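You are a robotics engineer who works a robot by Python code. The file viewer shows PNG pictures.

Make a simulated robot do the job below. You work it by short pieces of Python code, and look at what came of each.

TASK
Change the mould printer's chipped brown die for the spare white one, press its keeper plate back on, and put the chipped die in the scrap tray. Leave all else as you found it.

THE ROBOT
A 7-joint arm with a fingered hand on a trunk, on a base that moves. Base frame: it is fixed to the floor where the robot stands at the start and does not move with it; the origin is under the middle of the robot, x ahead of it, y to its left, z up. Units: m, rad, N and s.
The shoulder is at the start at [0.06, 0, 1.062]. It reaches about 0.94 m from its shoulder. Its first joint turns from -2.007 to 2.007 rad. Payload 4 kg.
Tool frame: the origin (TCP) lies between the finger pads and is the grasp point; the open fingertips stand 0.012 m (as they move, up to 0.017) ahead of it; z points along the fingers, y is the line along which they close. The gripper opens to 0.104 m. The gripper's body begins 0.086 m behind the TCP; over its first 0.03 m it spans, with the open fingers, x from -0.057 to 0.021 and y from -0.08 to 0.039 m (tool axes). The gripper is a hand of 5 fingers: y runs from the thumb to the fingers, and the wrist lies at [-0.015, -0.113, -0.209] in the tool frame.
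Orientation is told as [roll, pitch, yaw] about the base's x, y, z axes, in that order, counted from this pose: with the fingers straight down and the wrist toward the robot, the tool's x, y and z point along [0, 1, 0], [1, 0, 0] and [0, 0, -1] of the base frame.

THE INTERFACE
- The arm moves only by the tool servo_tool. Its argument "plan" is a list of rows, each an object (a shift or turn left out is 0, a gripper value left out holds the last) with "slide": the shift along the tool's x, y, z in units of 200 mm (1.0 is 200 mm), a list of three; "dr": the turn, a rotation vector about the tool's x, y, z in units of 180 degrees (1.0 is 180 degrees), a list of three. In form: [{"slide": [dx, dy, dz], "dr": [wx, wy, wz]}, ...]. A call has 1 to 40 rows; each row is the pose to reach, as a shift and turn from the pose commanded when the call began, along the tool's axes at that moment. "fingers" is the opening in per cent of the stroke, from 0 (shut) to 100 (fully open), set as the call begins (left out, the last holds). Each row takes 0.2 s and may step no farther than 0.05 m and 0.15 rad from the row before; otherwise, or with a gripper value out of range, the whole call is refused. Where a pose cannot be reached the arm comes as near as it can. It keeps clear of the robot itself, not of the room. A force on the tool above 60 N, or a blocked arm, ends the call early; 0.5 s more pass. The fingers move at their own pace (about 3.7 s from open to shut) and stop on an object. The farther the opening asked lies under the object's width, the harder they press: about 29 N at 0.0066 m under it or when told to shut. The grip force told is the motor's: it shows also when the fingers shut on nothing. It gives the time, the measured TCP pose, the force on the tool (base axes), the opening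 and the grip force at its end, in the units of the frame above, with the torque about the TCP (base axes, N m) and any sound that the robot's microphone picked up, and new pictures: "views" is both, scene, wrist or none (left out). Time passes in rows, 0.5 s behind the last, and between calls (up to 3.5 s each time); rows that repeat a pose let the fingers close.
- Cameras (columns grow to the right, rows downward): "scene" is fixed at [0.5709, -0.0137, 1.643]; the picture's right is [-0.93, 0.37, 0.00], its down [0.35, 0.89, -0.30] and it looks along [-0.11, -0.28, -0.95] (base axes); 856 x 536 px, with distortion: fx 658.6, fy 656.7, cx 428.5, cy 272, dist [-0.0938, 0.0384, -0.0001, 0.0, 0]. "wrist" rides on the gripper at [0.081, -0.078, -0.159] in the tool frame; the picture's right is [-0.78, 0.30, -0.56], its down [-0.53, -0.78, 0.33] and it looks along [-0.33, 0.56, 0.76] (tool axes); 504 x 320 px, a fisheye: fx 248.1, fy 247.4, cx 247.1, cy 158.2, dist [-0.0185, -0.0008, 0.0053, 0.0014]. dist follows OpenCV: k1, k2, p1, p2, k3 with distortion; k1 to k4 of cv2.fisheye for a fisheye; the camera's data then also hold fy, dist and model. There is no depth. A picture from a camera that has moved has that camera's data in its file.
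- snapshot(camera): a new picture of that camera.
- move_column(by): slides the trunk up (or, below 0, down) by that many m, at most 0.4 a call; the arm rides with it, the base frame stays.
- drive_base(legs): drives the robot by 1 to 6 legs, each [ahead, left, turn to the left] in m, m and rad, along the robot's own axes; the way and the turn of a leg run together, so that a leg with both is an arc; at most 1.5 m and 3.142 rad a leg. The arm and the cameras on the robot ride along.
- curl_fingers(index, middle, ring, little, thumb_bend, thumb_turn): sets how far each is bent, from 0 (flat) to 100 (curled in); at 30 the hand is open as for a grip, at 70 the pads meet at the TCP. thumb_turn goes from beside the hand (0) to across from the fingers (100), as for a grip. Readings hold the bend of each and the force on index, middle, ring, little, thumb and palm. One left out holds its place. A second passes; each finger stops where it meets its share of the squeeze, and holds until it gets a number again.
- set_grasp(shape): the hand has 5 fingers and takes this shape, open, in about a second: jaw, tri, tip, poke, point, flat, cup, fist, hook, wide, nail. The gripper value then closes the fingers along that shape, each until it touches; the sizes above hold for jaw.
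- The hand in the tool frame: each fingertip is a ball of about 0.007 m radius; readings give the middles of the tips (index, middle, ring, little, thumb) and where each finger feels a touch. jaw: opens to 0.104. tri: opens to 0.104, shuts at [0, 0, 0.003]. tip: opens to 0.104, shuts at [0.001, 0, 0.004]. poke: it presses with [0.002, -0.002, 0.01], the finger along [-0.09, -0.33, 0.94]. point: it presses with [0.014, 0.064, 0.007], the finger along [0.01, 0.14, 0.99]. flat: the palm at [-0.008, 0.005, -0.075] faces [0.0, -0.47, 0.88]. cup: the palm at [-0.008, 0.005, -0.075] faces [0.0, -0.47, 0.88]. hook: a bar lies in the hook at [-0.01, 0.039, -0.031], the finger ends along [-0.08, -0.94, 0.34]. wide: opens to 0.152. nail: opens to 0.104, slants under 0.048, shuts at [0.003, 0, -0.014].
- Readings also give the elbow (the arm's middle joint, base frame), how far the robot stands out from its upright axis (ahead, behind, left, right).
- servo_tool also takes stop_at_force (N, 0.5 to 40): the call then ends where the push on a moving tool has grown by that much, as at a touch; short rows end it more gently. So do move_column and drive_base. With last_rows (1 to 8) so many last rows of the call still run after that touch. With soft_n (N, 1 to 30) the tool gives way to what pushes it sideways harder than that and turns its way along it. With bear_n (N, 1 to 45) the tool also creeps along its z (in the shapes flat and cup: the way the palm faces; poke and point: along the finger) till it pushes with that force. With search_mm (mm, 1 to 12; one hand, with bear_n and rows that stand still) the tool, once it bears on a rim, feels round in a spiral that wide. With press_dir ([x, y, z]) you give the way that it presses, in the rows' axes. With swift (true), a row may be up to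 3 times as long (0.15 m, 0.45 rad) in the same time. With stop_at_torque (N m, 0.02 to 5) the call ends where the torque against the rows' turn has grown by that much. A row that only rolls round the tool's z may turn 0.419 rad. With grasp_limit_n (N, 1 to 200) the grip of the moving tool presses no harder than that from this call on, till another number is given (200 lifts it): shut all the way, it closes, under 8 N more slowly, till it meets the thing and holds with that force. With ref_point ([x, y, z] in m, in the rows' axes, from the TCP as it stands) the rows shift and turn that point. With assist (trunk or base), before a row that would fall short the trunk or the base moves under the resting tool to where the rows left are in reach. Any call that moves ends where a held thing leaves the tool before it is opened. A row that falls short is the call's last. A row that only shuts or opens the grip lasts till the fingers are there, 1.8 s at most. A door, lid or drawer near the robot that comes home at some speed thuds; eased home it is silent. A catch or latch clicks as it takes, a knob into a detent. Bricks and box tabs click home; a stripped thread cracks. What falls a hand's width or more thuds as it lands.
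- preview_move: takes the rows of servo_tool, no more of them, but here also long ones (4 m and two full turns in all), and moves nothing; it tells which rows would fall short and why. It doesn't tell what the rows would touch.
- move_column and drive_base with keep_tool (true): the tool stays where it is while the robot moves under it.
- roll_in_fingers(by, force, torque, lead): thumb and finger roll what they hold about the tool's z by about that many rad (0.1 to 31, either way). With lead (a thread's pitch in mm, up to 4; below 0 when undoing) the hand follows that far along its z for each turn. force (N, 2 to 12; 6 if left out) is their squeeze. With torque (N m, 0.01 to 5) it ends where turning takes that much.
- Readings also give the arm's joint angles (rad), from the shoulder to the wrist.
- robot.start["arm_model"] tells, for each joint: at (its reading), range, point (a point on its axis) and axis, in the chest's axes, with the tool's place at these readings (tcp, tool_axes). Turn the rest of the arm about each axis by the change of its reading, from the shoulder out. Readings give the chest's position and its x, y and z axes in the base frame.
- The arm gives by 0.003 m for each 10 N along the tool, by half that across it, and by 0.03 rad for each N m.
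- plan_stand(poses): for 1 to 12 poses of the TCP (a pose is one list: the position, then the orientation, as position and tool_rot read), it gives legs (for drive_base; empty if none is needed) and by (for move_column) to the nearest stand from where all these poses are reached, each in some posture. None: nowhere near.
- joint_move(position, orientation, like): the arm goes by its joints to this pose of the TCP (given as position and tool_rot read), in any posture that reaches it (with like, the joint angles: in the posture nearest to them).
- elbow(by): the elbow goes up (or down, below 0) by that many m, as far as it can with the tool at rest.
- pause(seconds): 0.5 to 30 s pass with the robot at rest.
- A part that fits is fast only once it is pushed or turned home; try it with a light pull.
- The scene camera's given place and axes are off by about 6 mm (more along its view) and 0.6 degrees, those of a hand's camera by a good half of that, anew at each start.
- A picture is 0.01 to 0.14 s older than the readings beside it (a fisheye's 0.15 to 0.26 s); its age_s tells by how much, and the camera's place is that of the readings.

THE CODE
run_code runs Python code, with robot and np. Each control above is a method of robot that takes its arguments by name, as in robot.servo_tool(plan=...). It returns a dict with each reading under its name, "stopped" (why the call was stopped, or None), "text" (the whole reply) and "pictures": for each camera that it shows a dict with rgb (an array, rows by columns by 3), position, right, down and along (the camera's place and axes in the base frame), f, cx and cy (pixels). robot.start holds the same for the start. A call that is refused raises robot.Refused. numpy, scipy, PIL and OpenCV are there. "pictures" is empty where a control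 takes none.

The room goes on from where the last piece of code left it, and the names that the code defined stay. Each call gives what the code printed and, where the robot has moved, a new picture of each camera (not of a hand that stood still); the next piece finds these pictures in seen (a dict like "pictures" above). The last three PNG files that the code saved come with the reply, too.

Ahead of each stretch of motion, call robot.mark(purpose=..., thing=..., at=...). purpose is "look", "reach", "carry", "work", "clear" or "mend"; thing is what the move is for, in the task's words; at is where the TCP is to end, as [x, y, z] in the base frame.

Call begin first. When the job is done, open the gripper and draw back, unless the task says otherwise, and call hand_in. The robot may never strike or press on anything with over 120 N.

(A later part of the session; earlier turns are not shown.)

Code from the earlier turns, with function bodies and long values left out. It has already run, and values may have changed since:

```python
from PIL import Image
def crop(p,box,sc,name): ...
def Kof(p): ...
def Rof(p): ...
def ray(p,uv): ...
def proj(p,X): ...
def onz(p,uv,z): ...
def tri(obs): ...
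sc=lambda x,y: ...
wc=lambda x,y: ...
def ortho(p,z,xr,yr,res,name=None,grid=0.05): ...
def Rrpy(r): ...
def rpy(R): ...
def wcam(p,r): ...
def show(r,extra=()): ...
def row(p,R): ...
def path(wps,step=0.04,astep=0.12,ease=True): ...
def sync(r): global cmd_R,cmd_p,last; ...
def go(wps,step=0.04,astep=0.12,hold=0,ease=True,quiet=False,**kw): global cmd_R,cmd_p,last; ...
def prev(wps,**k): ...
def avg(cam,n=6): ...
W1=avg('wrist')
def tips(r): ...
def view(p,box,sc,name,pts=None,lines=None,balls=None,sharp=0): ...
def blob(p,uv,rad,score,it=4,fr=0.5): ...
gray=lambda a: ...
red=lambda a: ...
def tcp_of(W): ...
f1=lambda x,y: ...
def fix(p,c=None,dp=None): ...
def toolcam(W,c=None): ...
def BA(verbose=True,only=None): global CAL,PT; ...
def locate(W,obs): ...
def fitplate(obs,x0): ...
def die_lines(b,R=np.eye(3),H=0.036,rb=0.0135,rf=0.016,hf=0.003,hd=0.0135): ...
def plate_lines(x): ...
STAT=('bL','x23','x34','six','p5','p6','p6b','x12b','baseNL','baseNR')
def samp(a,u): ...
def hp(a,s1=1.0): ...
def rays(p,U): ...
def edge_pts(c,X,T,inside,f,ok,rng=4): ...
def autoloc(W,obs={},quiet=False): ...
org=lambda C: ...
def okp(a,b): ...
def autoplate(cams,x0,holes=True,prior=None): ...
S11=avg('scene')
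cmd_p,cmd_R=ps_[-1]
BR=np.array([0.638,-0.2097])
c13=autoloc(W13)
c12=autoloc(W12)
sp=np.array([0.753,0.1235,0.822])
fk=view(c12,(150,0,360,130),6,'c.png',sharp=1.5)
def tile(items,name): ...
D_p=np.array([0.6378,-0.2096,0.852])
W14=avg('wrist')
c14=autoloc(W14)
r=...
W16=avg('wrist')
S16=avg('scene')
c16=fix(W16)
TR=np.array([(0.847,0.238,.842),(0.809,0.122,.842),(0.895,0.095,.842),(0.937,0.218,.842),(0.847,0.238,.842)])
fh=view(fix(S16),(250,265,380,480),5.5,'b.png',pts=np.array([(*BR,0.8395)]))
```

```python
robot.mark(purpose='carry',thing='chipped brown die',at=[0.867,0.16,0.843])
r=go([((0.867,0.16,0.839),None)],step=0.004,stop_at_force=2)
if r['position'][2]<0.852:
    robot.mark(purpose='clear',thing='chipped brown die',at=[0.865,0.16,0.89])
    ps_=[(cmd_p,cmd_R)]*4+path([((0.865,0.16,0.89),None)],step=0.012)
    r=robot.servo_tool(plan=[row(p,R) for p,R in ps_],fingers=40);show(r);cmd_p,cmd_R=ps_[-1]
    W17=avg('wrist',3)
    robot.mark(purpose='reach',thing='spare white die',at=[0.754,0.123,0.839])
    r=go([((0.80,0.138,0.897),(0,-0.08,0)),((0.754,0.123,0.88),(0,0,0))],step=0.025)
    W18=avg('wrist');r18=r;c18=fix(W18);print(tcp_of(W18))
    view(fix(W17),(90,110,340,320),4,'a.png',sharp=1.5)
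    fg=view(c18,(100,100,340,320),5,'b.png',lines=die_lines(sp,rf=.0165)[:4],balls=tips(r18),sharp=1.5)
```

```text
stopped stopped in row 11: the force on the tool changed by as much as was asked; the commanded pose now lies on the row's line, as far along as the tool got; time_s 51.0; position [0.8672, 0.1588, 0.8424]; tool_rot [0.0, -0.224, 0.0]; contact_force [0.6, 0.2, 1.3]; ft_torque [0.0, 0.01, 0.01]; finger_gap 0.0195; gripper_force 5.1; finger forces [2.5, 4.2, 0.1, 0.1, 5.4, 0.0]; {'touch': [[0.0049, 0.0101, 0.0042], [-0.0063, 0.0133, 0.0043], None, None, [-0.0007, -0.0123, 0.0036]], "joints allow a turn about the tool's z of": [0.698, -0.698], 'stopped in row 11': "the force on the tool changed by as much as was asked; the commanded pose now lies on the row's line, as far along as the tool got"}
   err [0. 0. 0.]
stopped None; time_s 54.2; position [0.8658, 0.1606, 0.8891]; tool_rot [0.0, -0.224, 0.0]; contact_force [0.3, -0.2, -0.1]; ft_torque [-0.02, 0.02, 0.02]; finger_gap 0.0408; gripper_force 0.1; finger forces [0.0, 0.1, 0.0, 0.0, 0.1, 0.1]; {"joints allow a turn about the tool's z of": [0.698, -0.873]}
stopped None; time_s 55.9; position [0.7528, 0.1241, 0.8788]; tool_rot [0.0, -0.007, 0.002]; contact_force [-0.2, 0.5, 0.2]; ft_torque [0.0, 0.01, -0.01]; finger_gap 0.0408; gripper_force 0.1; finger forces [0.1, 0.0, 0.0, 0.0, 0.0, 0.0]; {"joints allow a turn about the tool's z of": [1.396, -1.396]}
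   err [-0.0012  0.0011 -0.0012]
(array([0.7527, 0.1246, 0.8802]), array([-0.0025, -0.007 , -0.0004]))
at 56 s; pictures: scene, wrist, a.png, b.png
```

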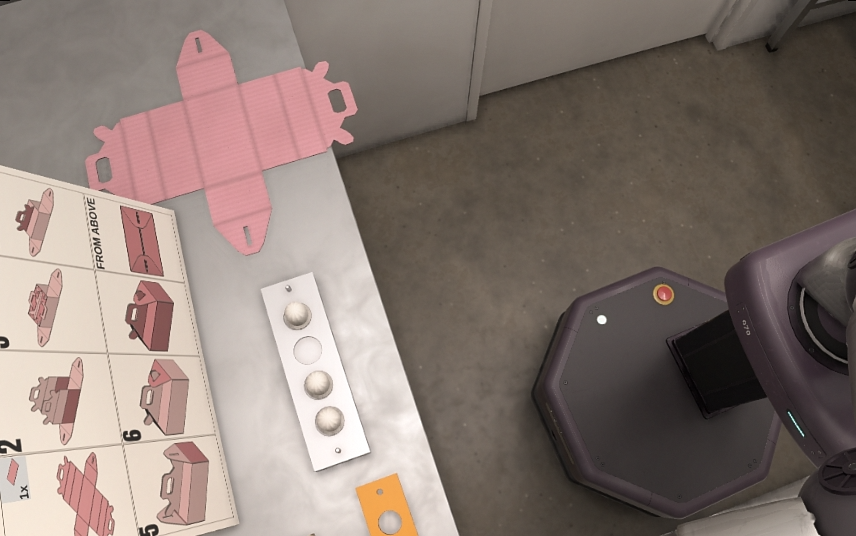

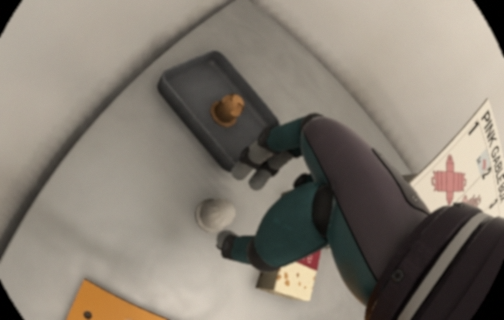

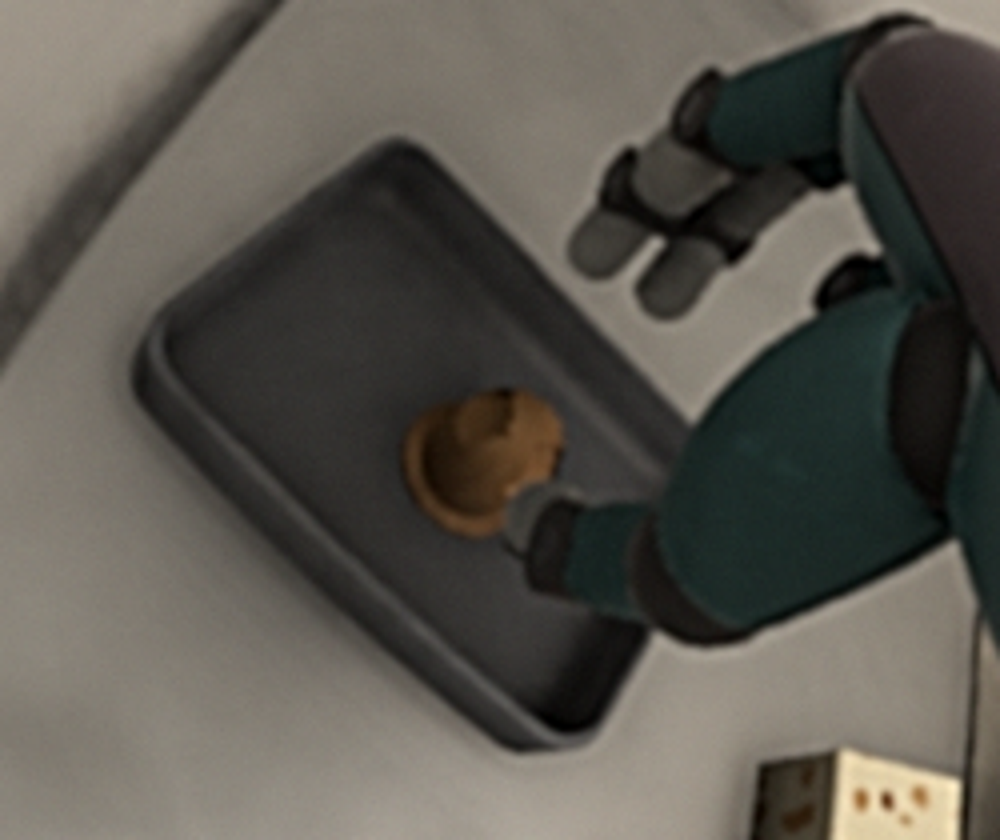

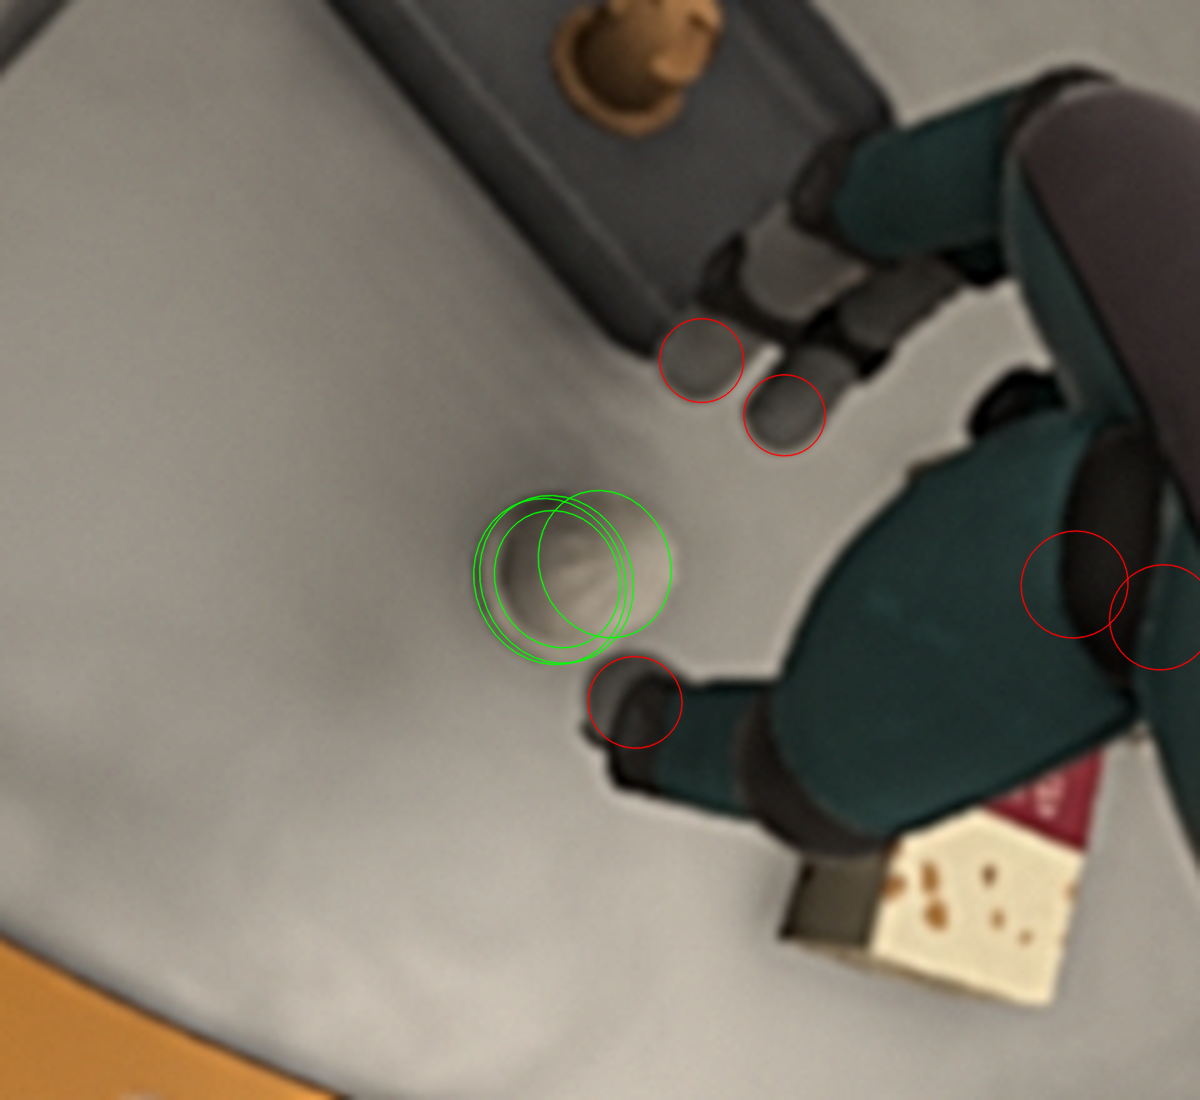

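```python
robot.mark(purpose='reach',thing='spare white die',at=[0.7535,0.1235,0.8405])
r=go([((0.7545,0.1225,0.841),(0,0.005,0))],step=0.005,stop_at_force=3,fingers=35)
r=go([],hold=7,fingers=10,grasp_limit_n=5)
W19=avg('wrist',3);r19=r;print(r['fingertips'])
if min(r['finger forces'][i] for i in(0,1,4))>0.6:
    robot.mark(purpose='carry',thing='spare white die',at=[0.639,-0.21,0.854])
    r=go([(cmd_p+[-0.003,-0.002,0.045],None),((0.69,-0.02,0.92),(0,0,-0.015)),((0.641,-0.19,0.915),(0,0,-0.03)),((0.639,-0.21,0.895),None),((0.639,-0.21,0.868),None)],step=0.025)
W20=avg('wrist');S20=avg('scene');r20=r;c20=autoloc(W20);print(r['fingertips'])
PK=onz(fix(S16),fh(317.5,469.5),0.8395);print(PK)
t=np.linspace(0,2*np.pi,40);circ=lambda c,r_:np.array(c)+np.c_[r_*np.cos(t),r_*np.sin(t),0*t]
fg=view(c20,(150,140,290,270),8,'a.png',lines=[circ(PK,.0175)],sharp=1.5)
view(fix(W19),(150,140,290,270),8,'b.png',sharp=1.5)
fi=view(fix(S20),(270,310,350,410),10,'c.png',lines=[circ(PK,.0175)])
```

```text
stopped None; time_s 58.1; position [0.754, 0.1237, 0.8411]; tool_rot [0.0, -0.005, 0.002]; contact_force [-0.1, 0.5, 0.1]; ft_torque [-0.01, 0.04, -0.03]; finger_gap 0.0369; gripper_force 0.1; finger forces [0.0, 0.1, 0.1, 0.0, 0.0, 0.1]; {"joints allow a turn about the tool's z of": [1.396, -1.396]}
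   err [-0.0005  0.0012  0.0001]
stopped None; time_s 60.3; position [0.754, 0.1236, 0.8409]; tool_rot [0.0, -0.007, 0.002]; contact_force [-0.6, 0.1, -0.1]; ft_torque [0.01, 0.0, 0.01]; finger_gap 0.0199; gripper_force 3.4; finger forces [1.9, 1.8, 0.0, 0.0, 3.3, 0.0]; {'mean force': [-0.07, 0.14, 0.17], 'touch': [[0.006, 0.0105, 0.0037], [-0.0058, 0.0118, 0.0035], None, None, [-0.001, -0.0128, 0.0021]], "joints allow a turn about the tool's z of": [1.396, -1.396]}
   err [-0.0005  0.0011 -0.0001]
[[0.0091, 0.0145, 0.0047], [-0.0088, 0.0169, 0.0036], [-0.0248, -0.0061, -0.061], [-0.0363, -0.0066, -0.0665], [0.0002, -0.0182, 0.0033]]
stopped None; time_s 65.4; position [0.6402, -0.209, 0.8679]; tool_rot [-0.001, -0.006, -0.028]; contact_force [0.6, 0.2, 0.0]; ft_torque [0.0, 0.01, 0.03]; finger_gap 0.0184; gripper_force 3.7; finger forces [2.1, 2.0, 0.1, 0.1, 3.6, 0.0]; {'touch': [[0.0063, 0.0112, 0.0034], [-0.0064, 0.0112, 0.0043], None, None, [-0.0008, -0.0126, 0.0027]], "joints allow a turn about the tool's z of": [2.618, -1.745]}
   err [ 0.0012  0.001  -0.0001]
dp [-0.0006  0.0006 -0.002   0.0034 -0.0043  0.0016] n 13273 true tcp [ 0.6398 -0.2092  0.8665] [ 0.0009 -0.0125 -0.0244]
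[[0.0091, 0.0145, 0.0047], [-0.0088, 0.0169, 0.0036], [-0.0248, -0.005, -0.0627], [-0.0366, -0.007, -0.0679], [0.0002, -0.0182, 0.0033]]
[ 0.6389 -0.21    0.8395]
at 65 s; pictures: scene, wrist, a.png, b.png, c.png
```

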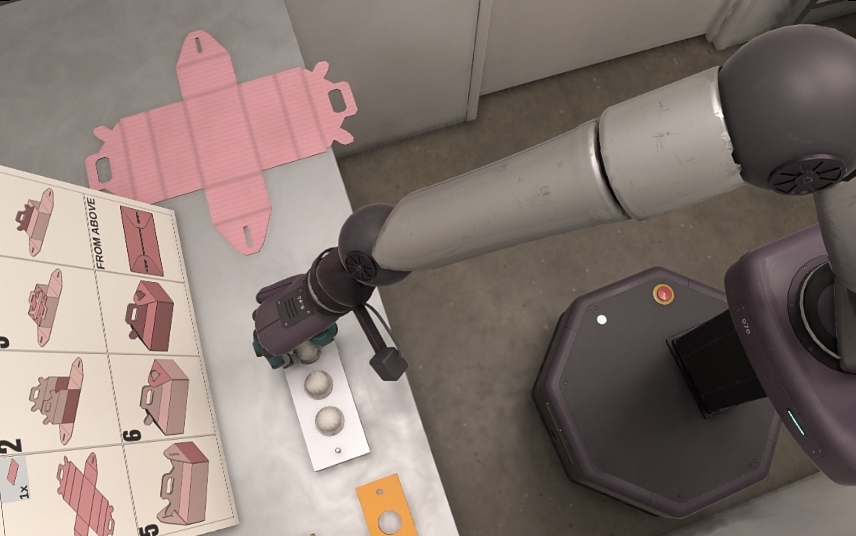

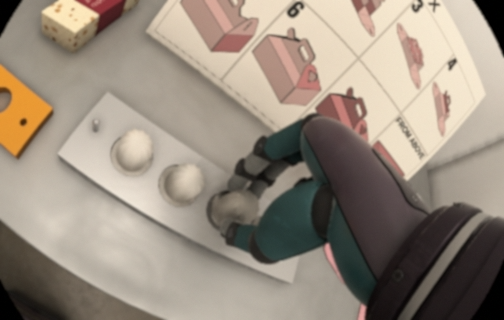

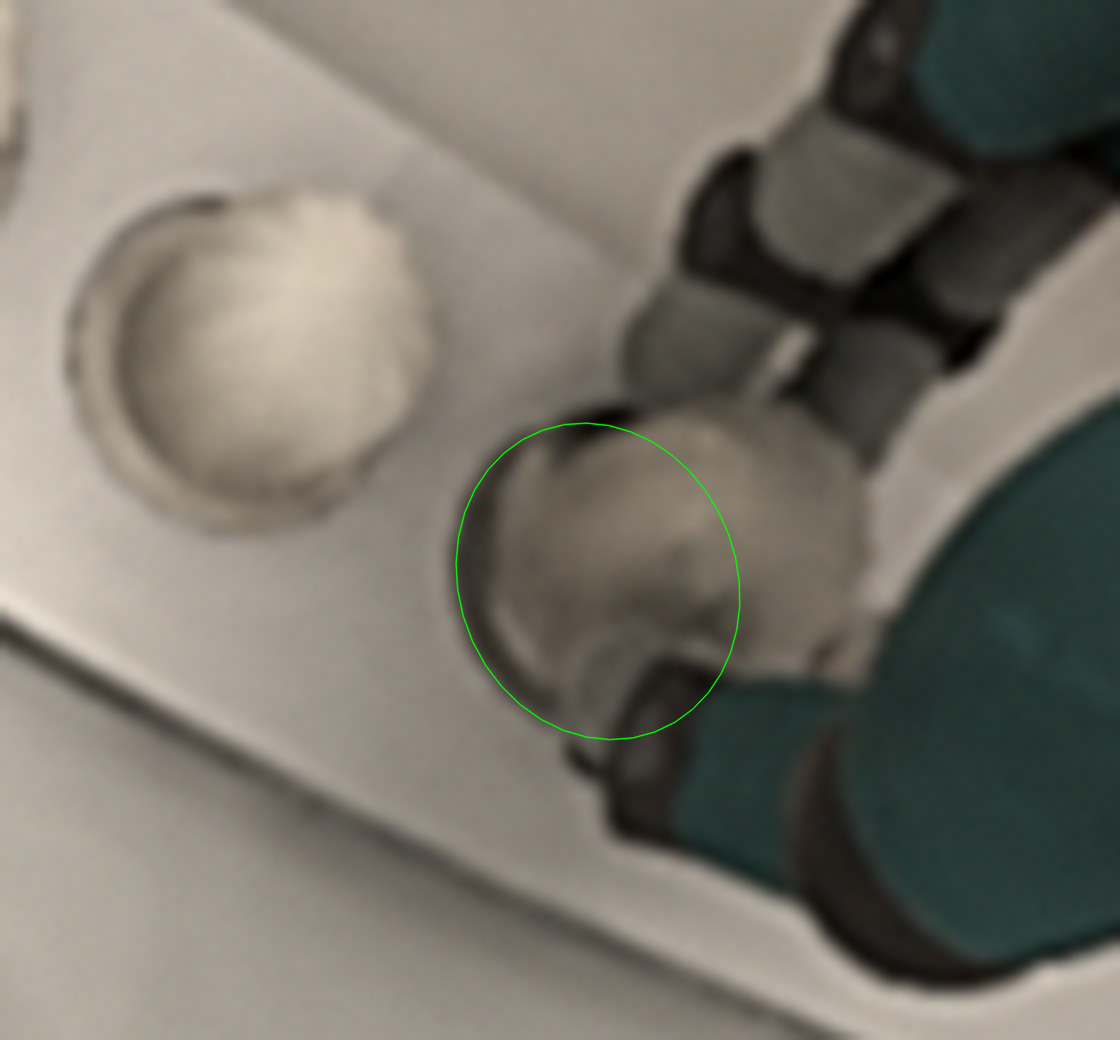

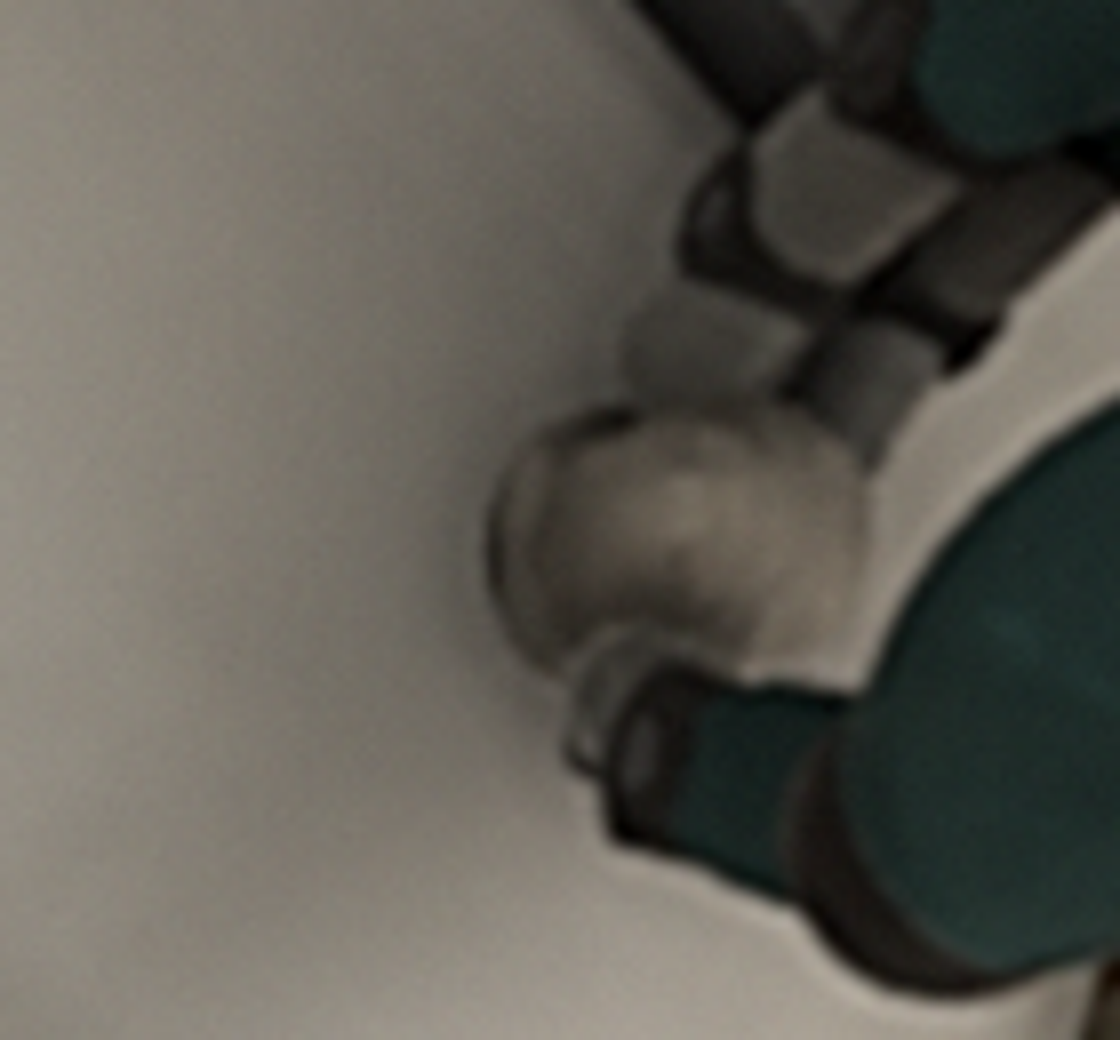

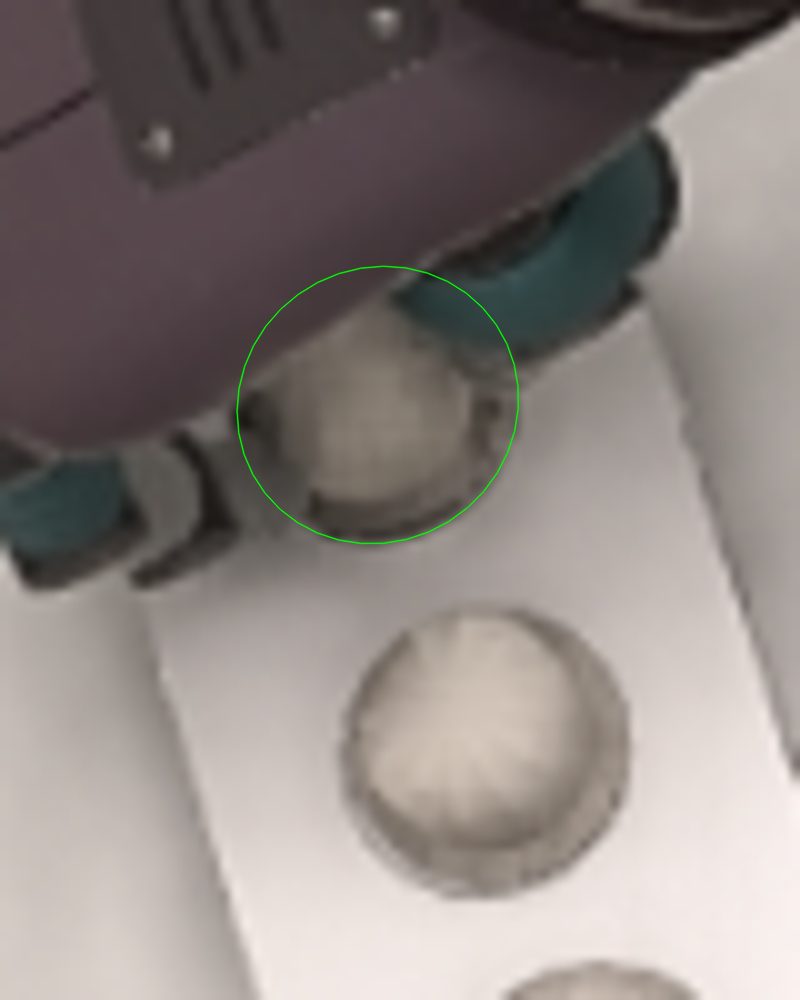

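```python
robot.mark(purpose='carry',thing='spare white die',at=[0.639,-0.2097,0.854])
r=go([((0.6384,-0.2103,0.862),(0,0.005,-0.03)),((0.6384,-0.2103,0.851),None)],step=0.002,stop_at_force=2)
W21=avg('wrist');S21=avg('scene');r21=r;c21=autoloc(W21);print(r['fingertips'])
fg=view(c21,(150,140,290,270),8,'a.png',sharp=1.5)
tile([(c21,PK,35,8,dict(lines=[circ(PK,.0175)],sharp=1.5)),(fix(S21),PK,28,10,{})],'b.png')
```

```text
stopped stopped in row 7: the force on the tool changed by as much as was asked; the commanded pose now lies on the row's line, as far along as the tool got; time_s 67.3; position [0.6402, -0.2103, 0.8586]; tool_rot [0.002, 0.005, -0.026]; contact_force [0.3, -0.5, 0.0]; ft_torque [0.01, 0.0, 0.03]; finger_gap 0.0174; gripper_force 3.9; finger forces [1.8, 2.3, 0.0, 0.0, 3.6, 0.1]; {'touch': [[0.0058, 0.0114, 0.0048], [-0.006, 0.0123, 0.0047], None, None, [-0.0006, -0.014, 0.0021]], "joints allow a turn about the tool's z of": [2.618, -1.745], 'stopped in row 7': "the force on the tool changed by as much as was asked; the commanded pose now lies on the row's line, as far along as the tool got"}
   err [0. 0. 0.]
dp [-0.0015  0.0003 -0.0013  0.0025 -0.0035 -0.0003] n 12389 true tcp [ 0.6399 -0.2082  0.8567] [ 0.0045 -0.0021 -0.0251]
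[[0.0093, 0.0147, 0.0044], [-0.0088, 0.0169, 0.0036], [-0.0248, -0.005, -0.0627], [-0.0366, -0.007, -0.0679], [0.0002, -0.0182, 0.0033]]
at 67 s; pictures: scene, wrist, a.png, b.png
```

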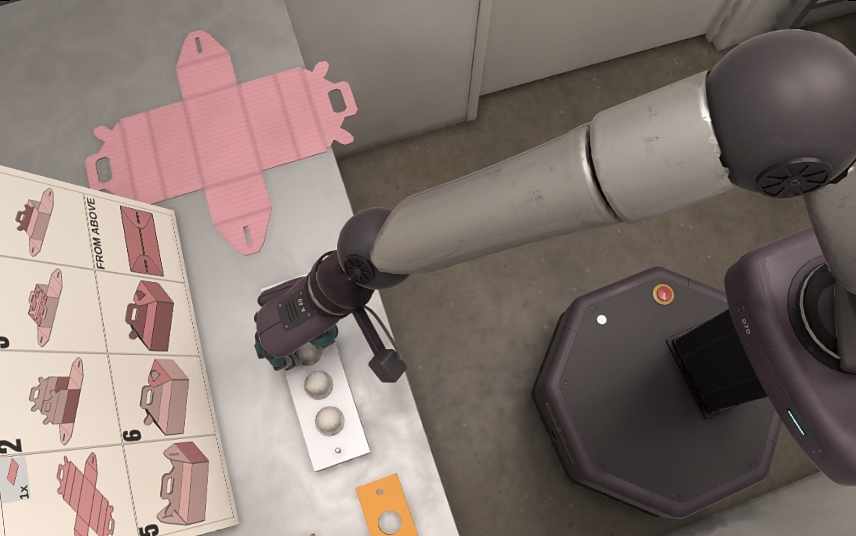

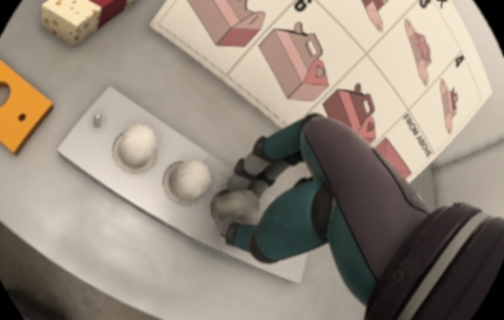

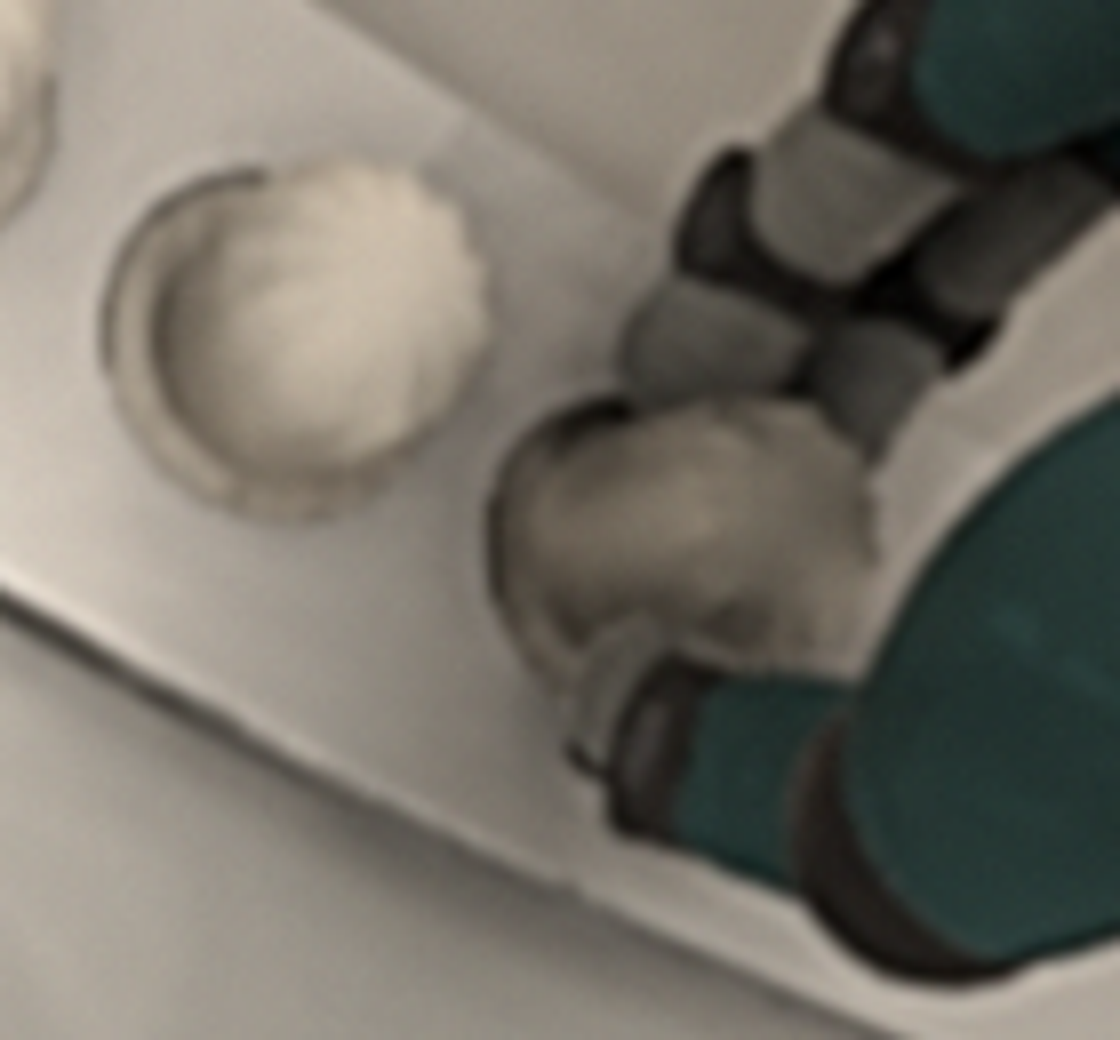

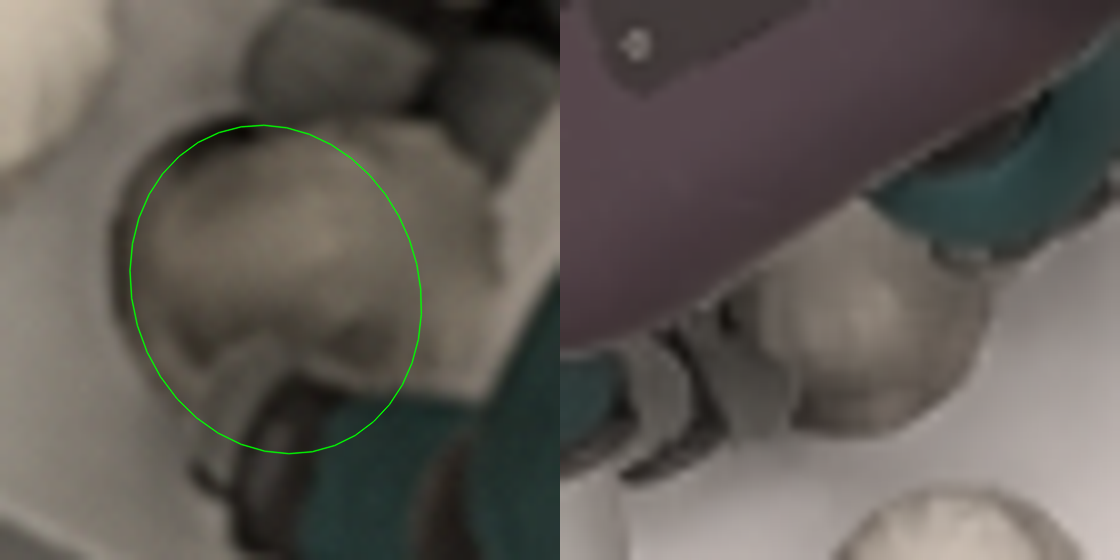

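```python
robot.mark(purpose='carry',thing='spare white die',at=[0.6393,-0.21,0.854])
p=cmd_p.copy()
r=go([(p+[-0.0005,-0.002,0],None),(p+[-0.0005,-0.0022,-0.007],None)],step=0.001,stop_at_force=3)
W22=avg('wrist');S22=avg('scene');r22=r;c22=autoloc(W22);print(r['fingertips'])
fg=view(c22,(150,140,290,270),8,'a.png',sharp=1.5)
tile([(c22,PK,35,8,dict(lines=[circ(PK,.0175)],sharp=1.5)),(fix(S22),PK,28,10,{})],'b.png')
```

```text
stopped stopped in row 11: the force on the tool changed by as much as was asked; the commanded pose now lies on the row's line, as far along as the tool got; time_s 70.2; position [0.6386, -0.2134, 0.8557]; tool_rot [0.002, 0.003, -0.029]; contact_force [1.3, -0.1, 0.3]; ft_torque [-0.03, -0.04, 0.01]; finger_gap 0.0197; gripper_force 4.6; finger forces [2.6, 3.5, 0.1, 0.0, 4.4, 0.0]; {'touch': [[0.0055, 0.0107, 0.0043], [-0.0055, 0.0128, 0.0045], None, None, [-0.0002, -0.0116, 0.0031]], "joints allow a turn about the tool's z of": [2.618, -1.745], 'stopped in row 11': "the force on the tool changed by as much as was asked; the commanded pose now lies on the row's line, as far along as the tool got"}
   err [0. 0. 0.]
dp [-0.0001  0.0014 -0.0005  0.0028 -0.0041 -0.0008] n 11964 true tcp [ 0.6393 -0.2103  0.8541] [ 0.0036 -0.0028 -0.0257]
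[[0.0089, 0.0154, 0.0043], [-0.0088, 0.0169, 0.0036], [-0.025, -0.0049, -0.0642], [-0.0368, -0.0053, -0.0698], [0.0003, -0.0177, 0.0034]]
at 70 s; pictures: scene, wrist, a.png, b.png
```

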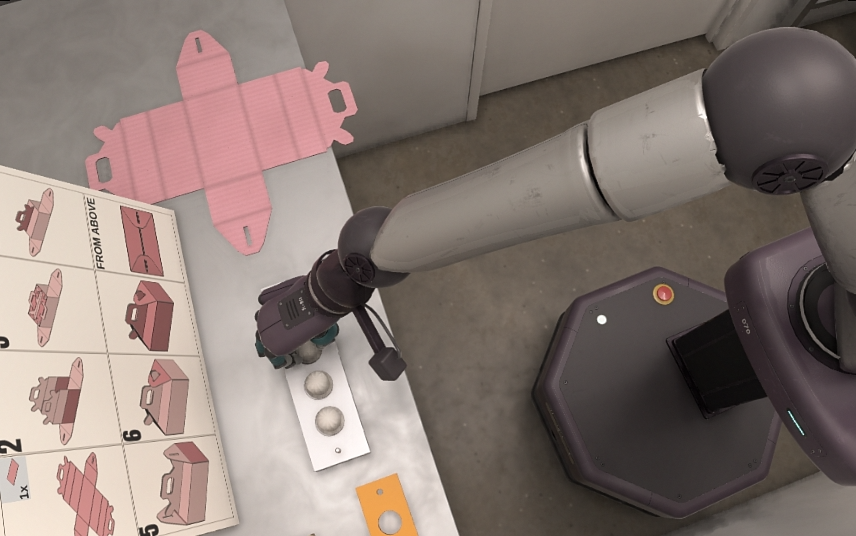

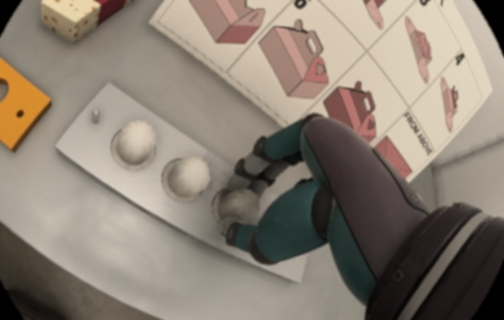

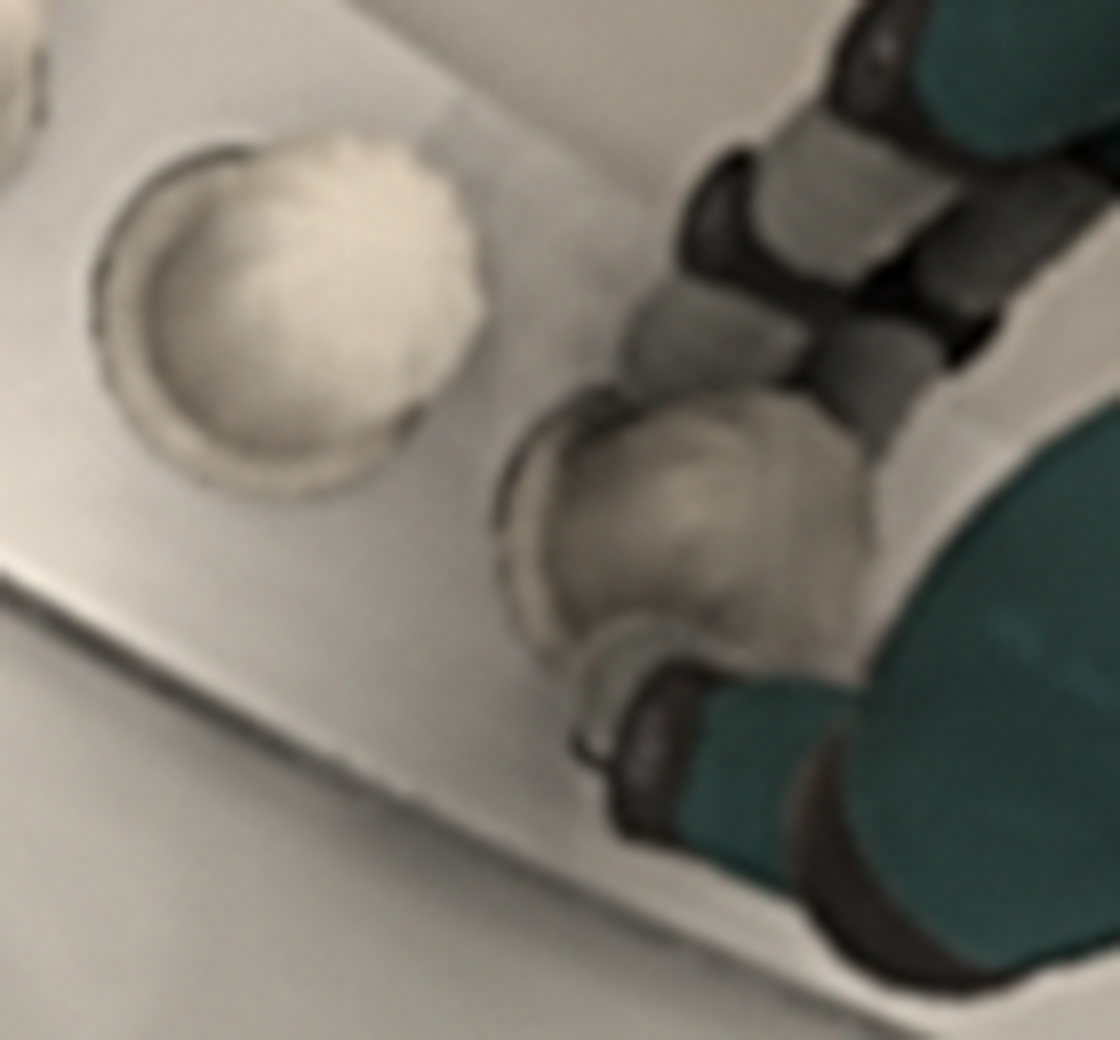

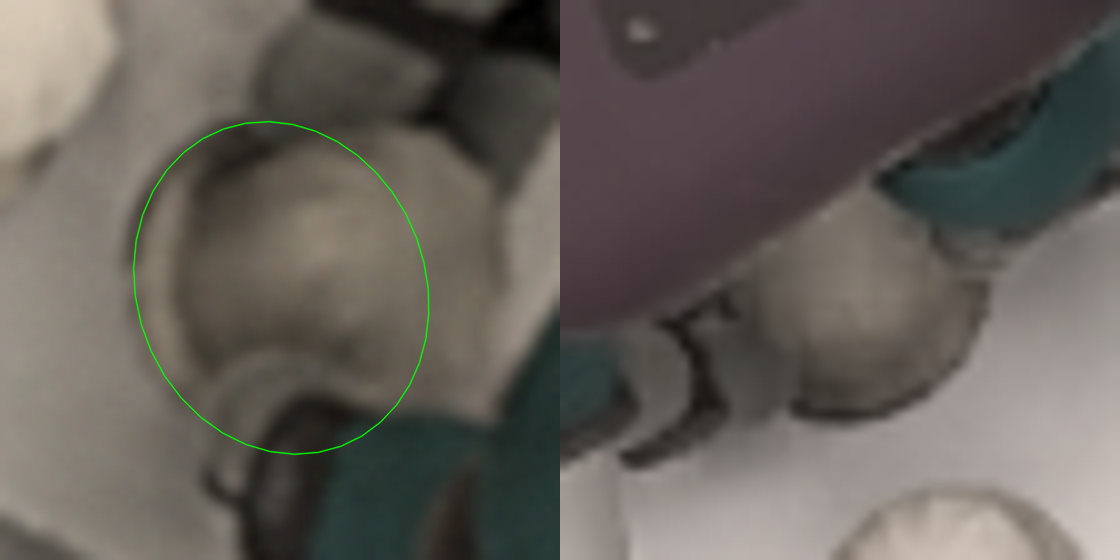

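```python
cmd_p=np.array([0.639,-0.2113,0.855]);cmd_R=Rrpy([0.002,0.002,-0.027])
robot.mark(purpose='clear',thing='spare white die',at=[0.639,-0.211,0.895])
ps_=[(cmd_p,cmd_R)]*4+path([(cmd_p+[0,0,0.04],None)],step=0.012)
r=robot.servo_tool(plan=[row(p,R) for p,R in ps_],fingers=62);show(r);cmd_p,cmd_R=ps_[-1]
W23=avg('wrist');S23=avg('scene');c23=autoloc(W23)
view(c23,(150,150,270,260),9,'a.png',sharp=1.5)
view(fix(S23),(270,310,360,445),8,'b.png')
fg=view(c12,(60,80,350,300),4.5,'c.png',lines=plate_lines([.62,.086,.832,0,0,-.03]),sharp=1.5)
```

```text
stopped None; time_s 73.6; position [0.6397, -0.2123, 0.8948]; tool_rot [0.001, 0.004, -0.026]; contact_force [-0.3, -0.6, -0.8]; ft_torque [0.02, -0.04, 0.01]; finger_gap 0.0641; gripper_force 0.0; finger forces [0.1, 0.0, 0.1, 0.0, 0.1, 0.0]; {"joints allow a turn about the tool's z of": [2.618, -1.745]}
dp [-0.0009  0.     -0.0025  0.0023 -0.0042  0.0012] n 14210 true tcp [ 0.6387 -0.2105  0.8927] [ 0.0039 -0.0021 -0.0253]
at 74 s; pictures: scene, wrist, a.png, b.png, c.png
```

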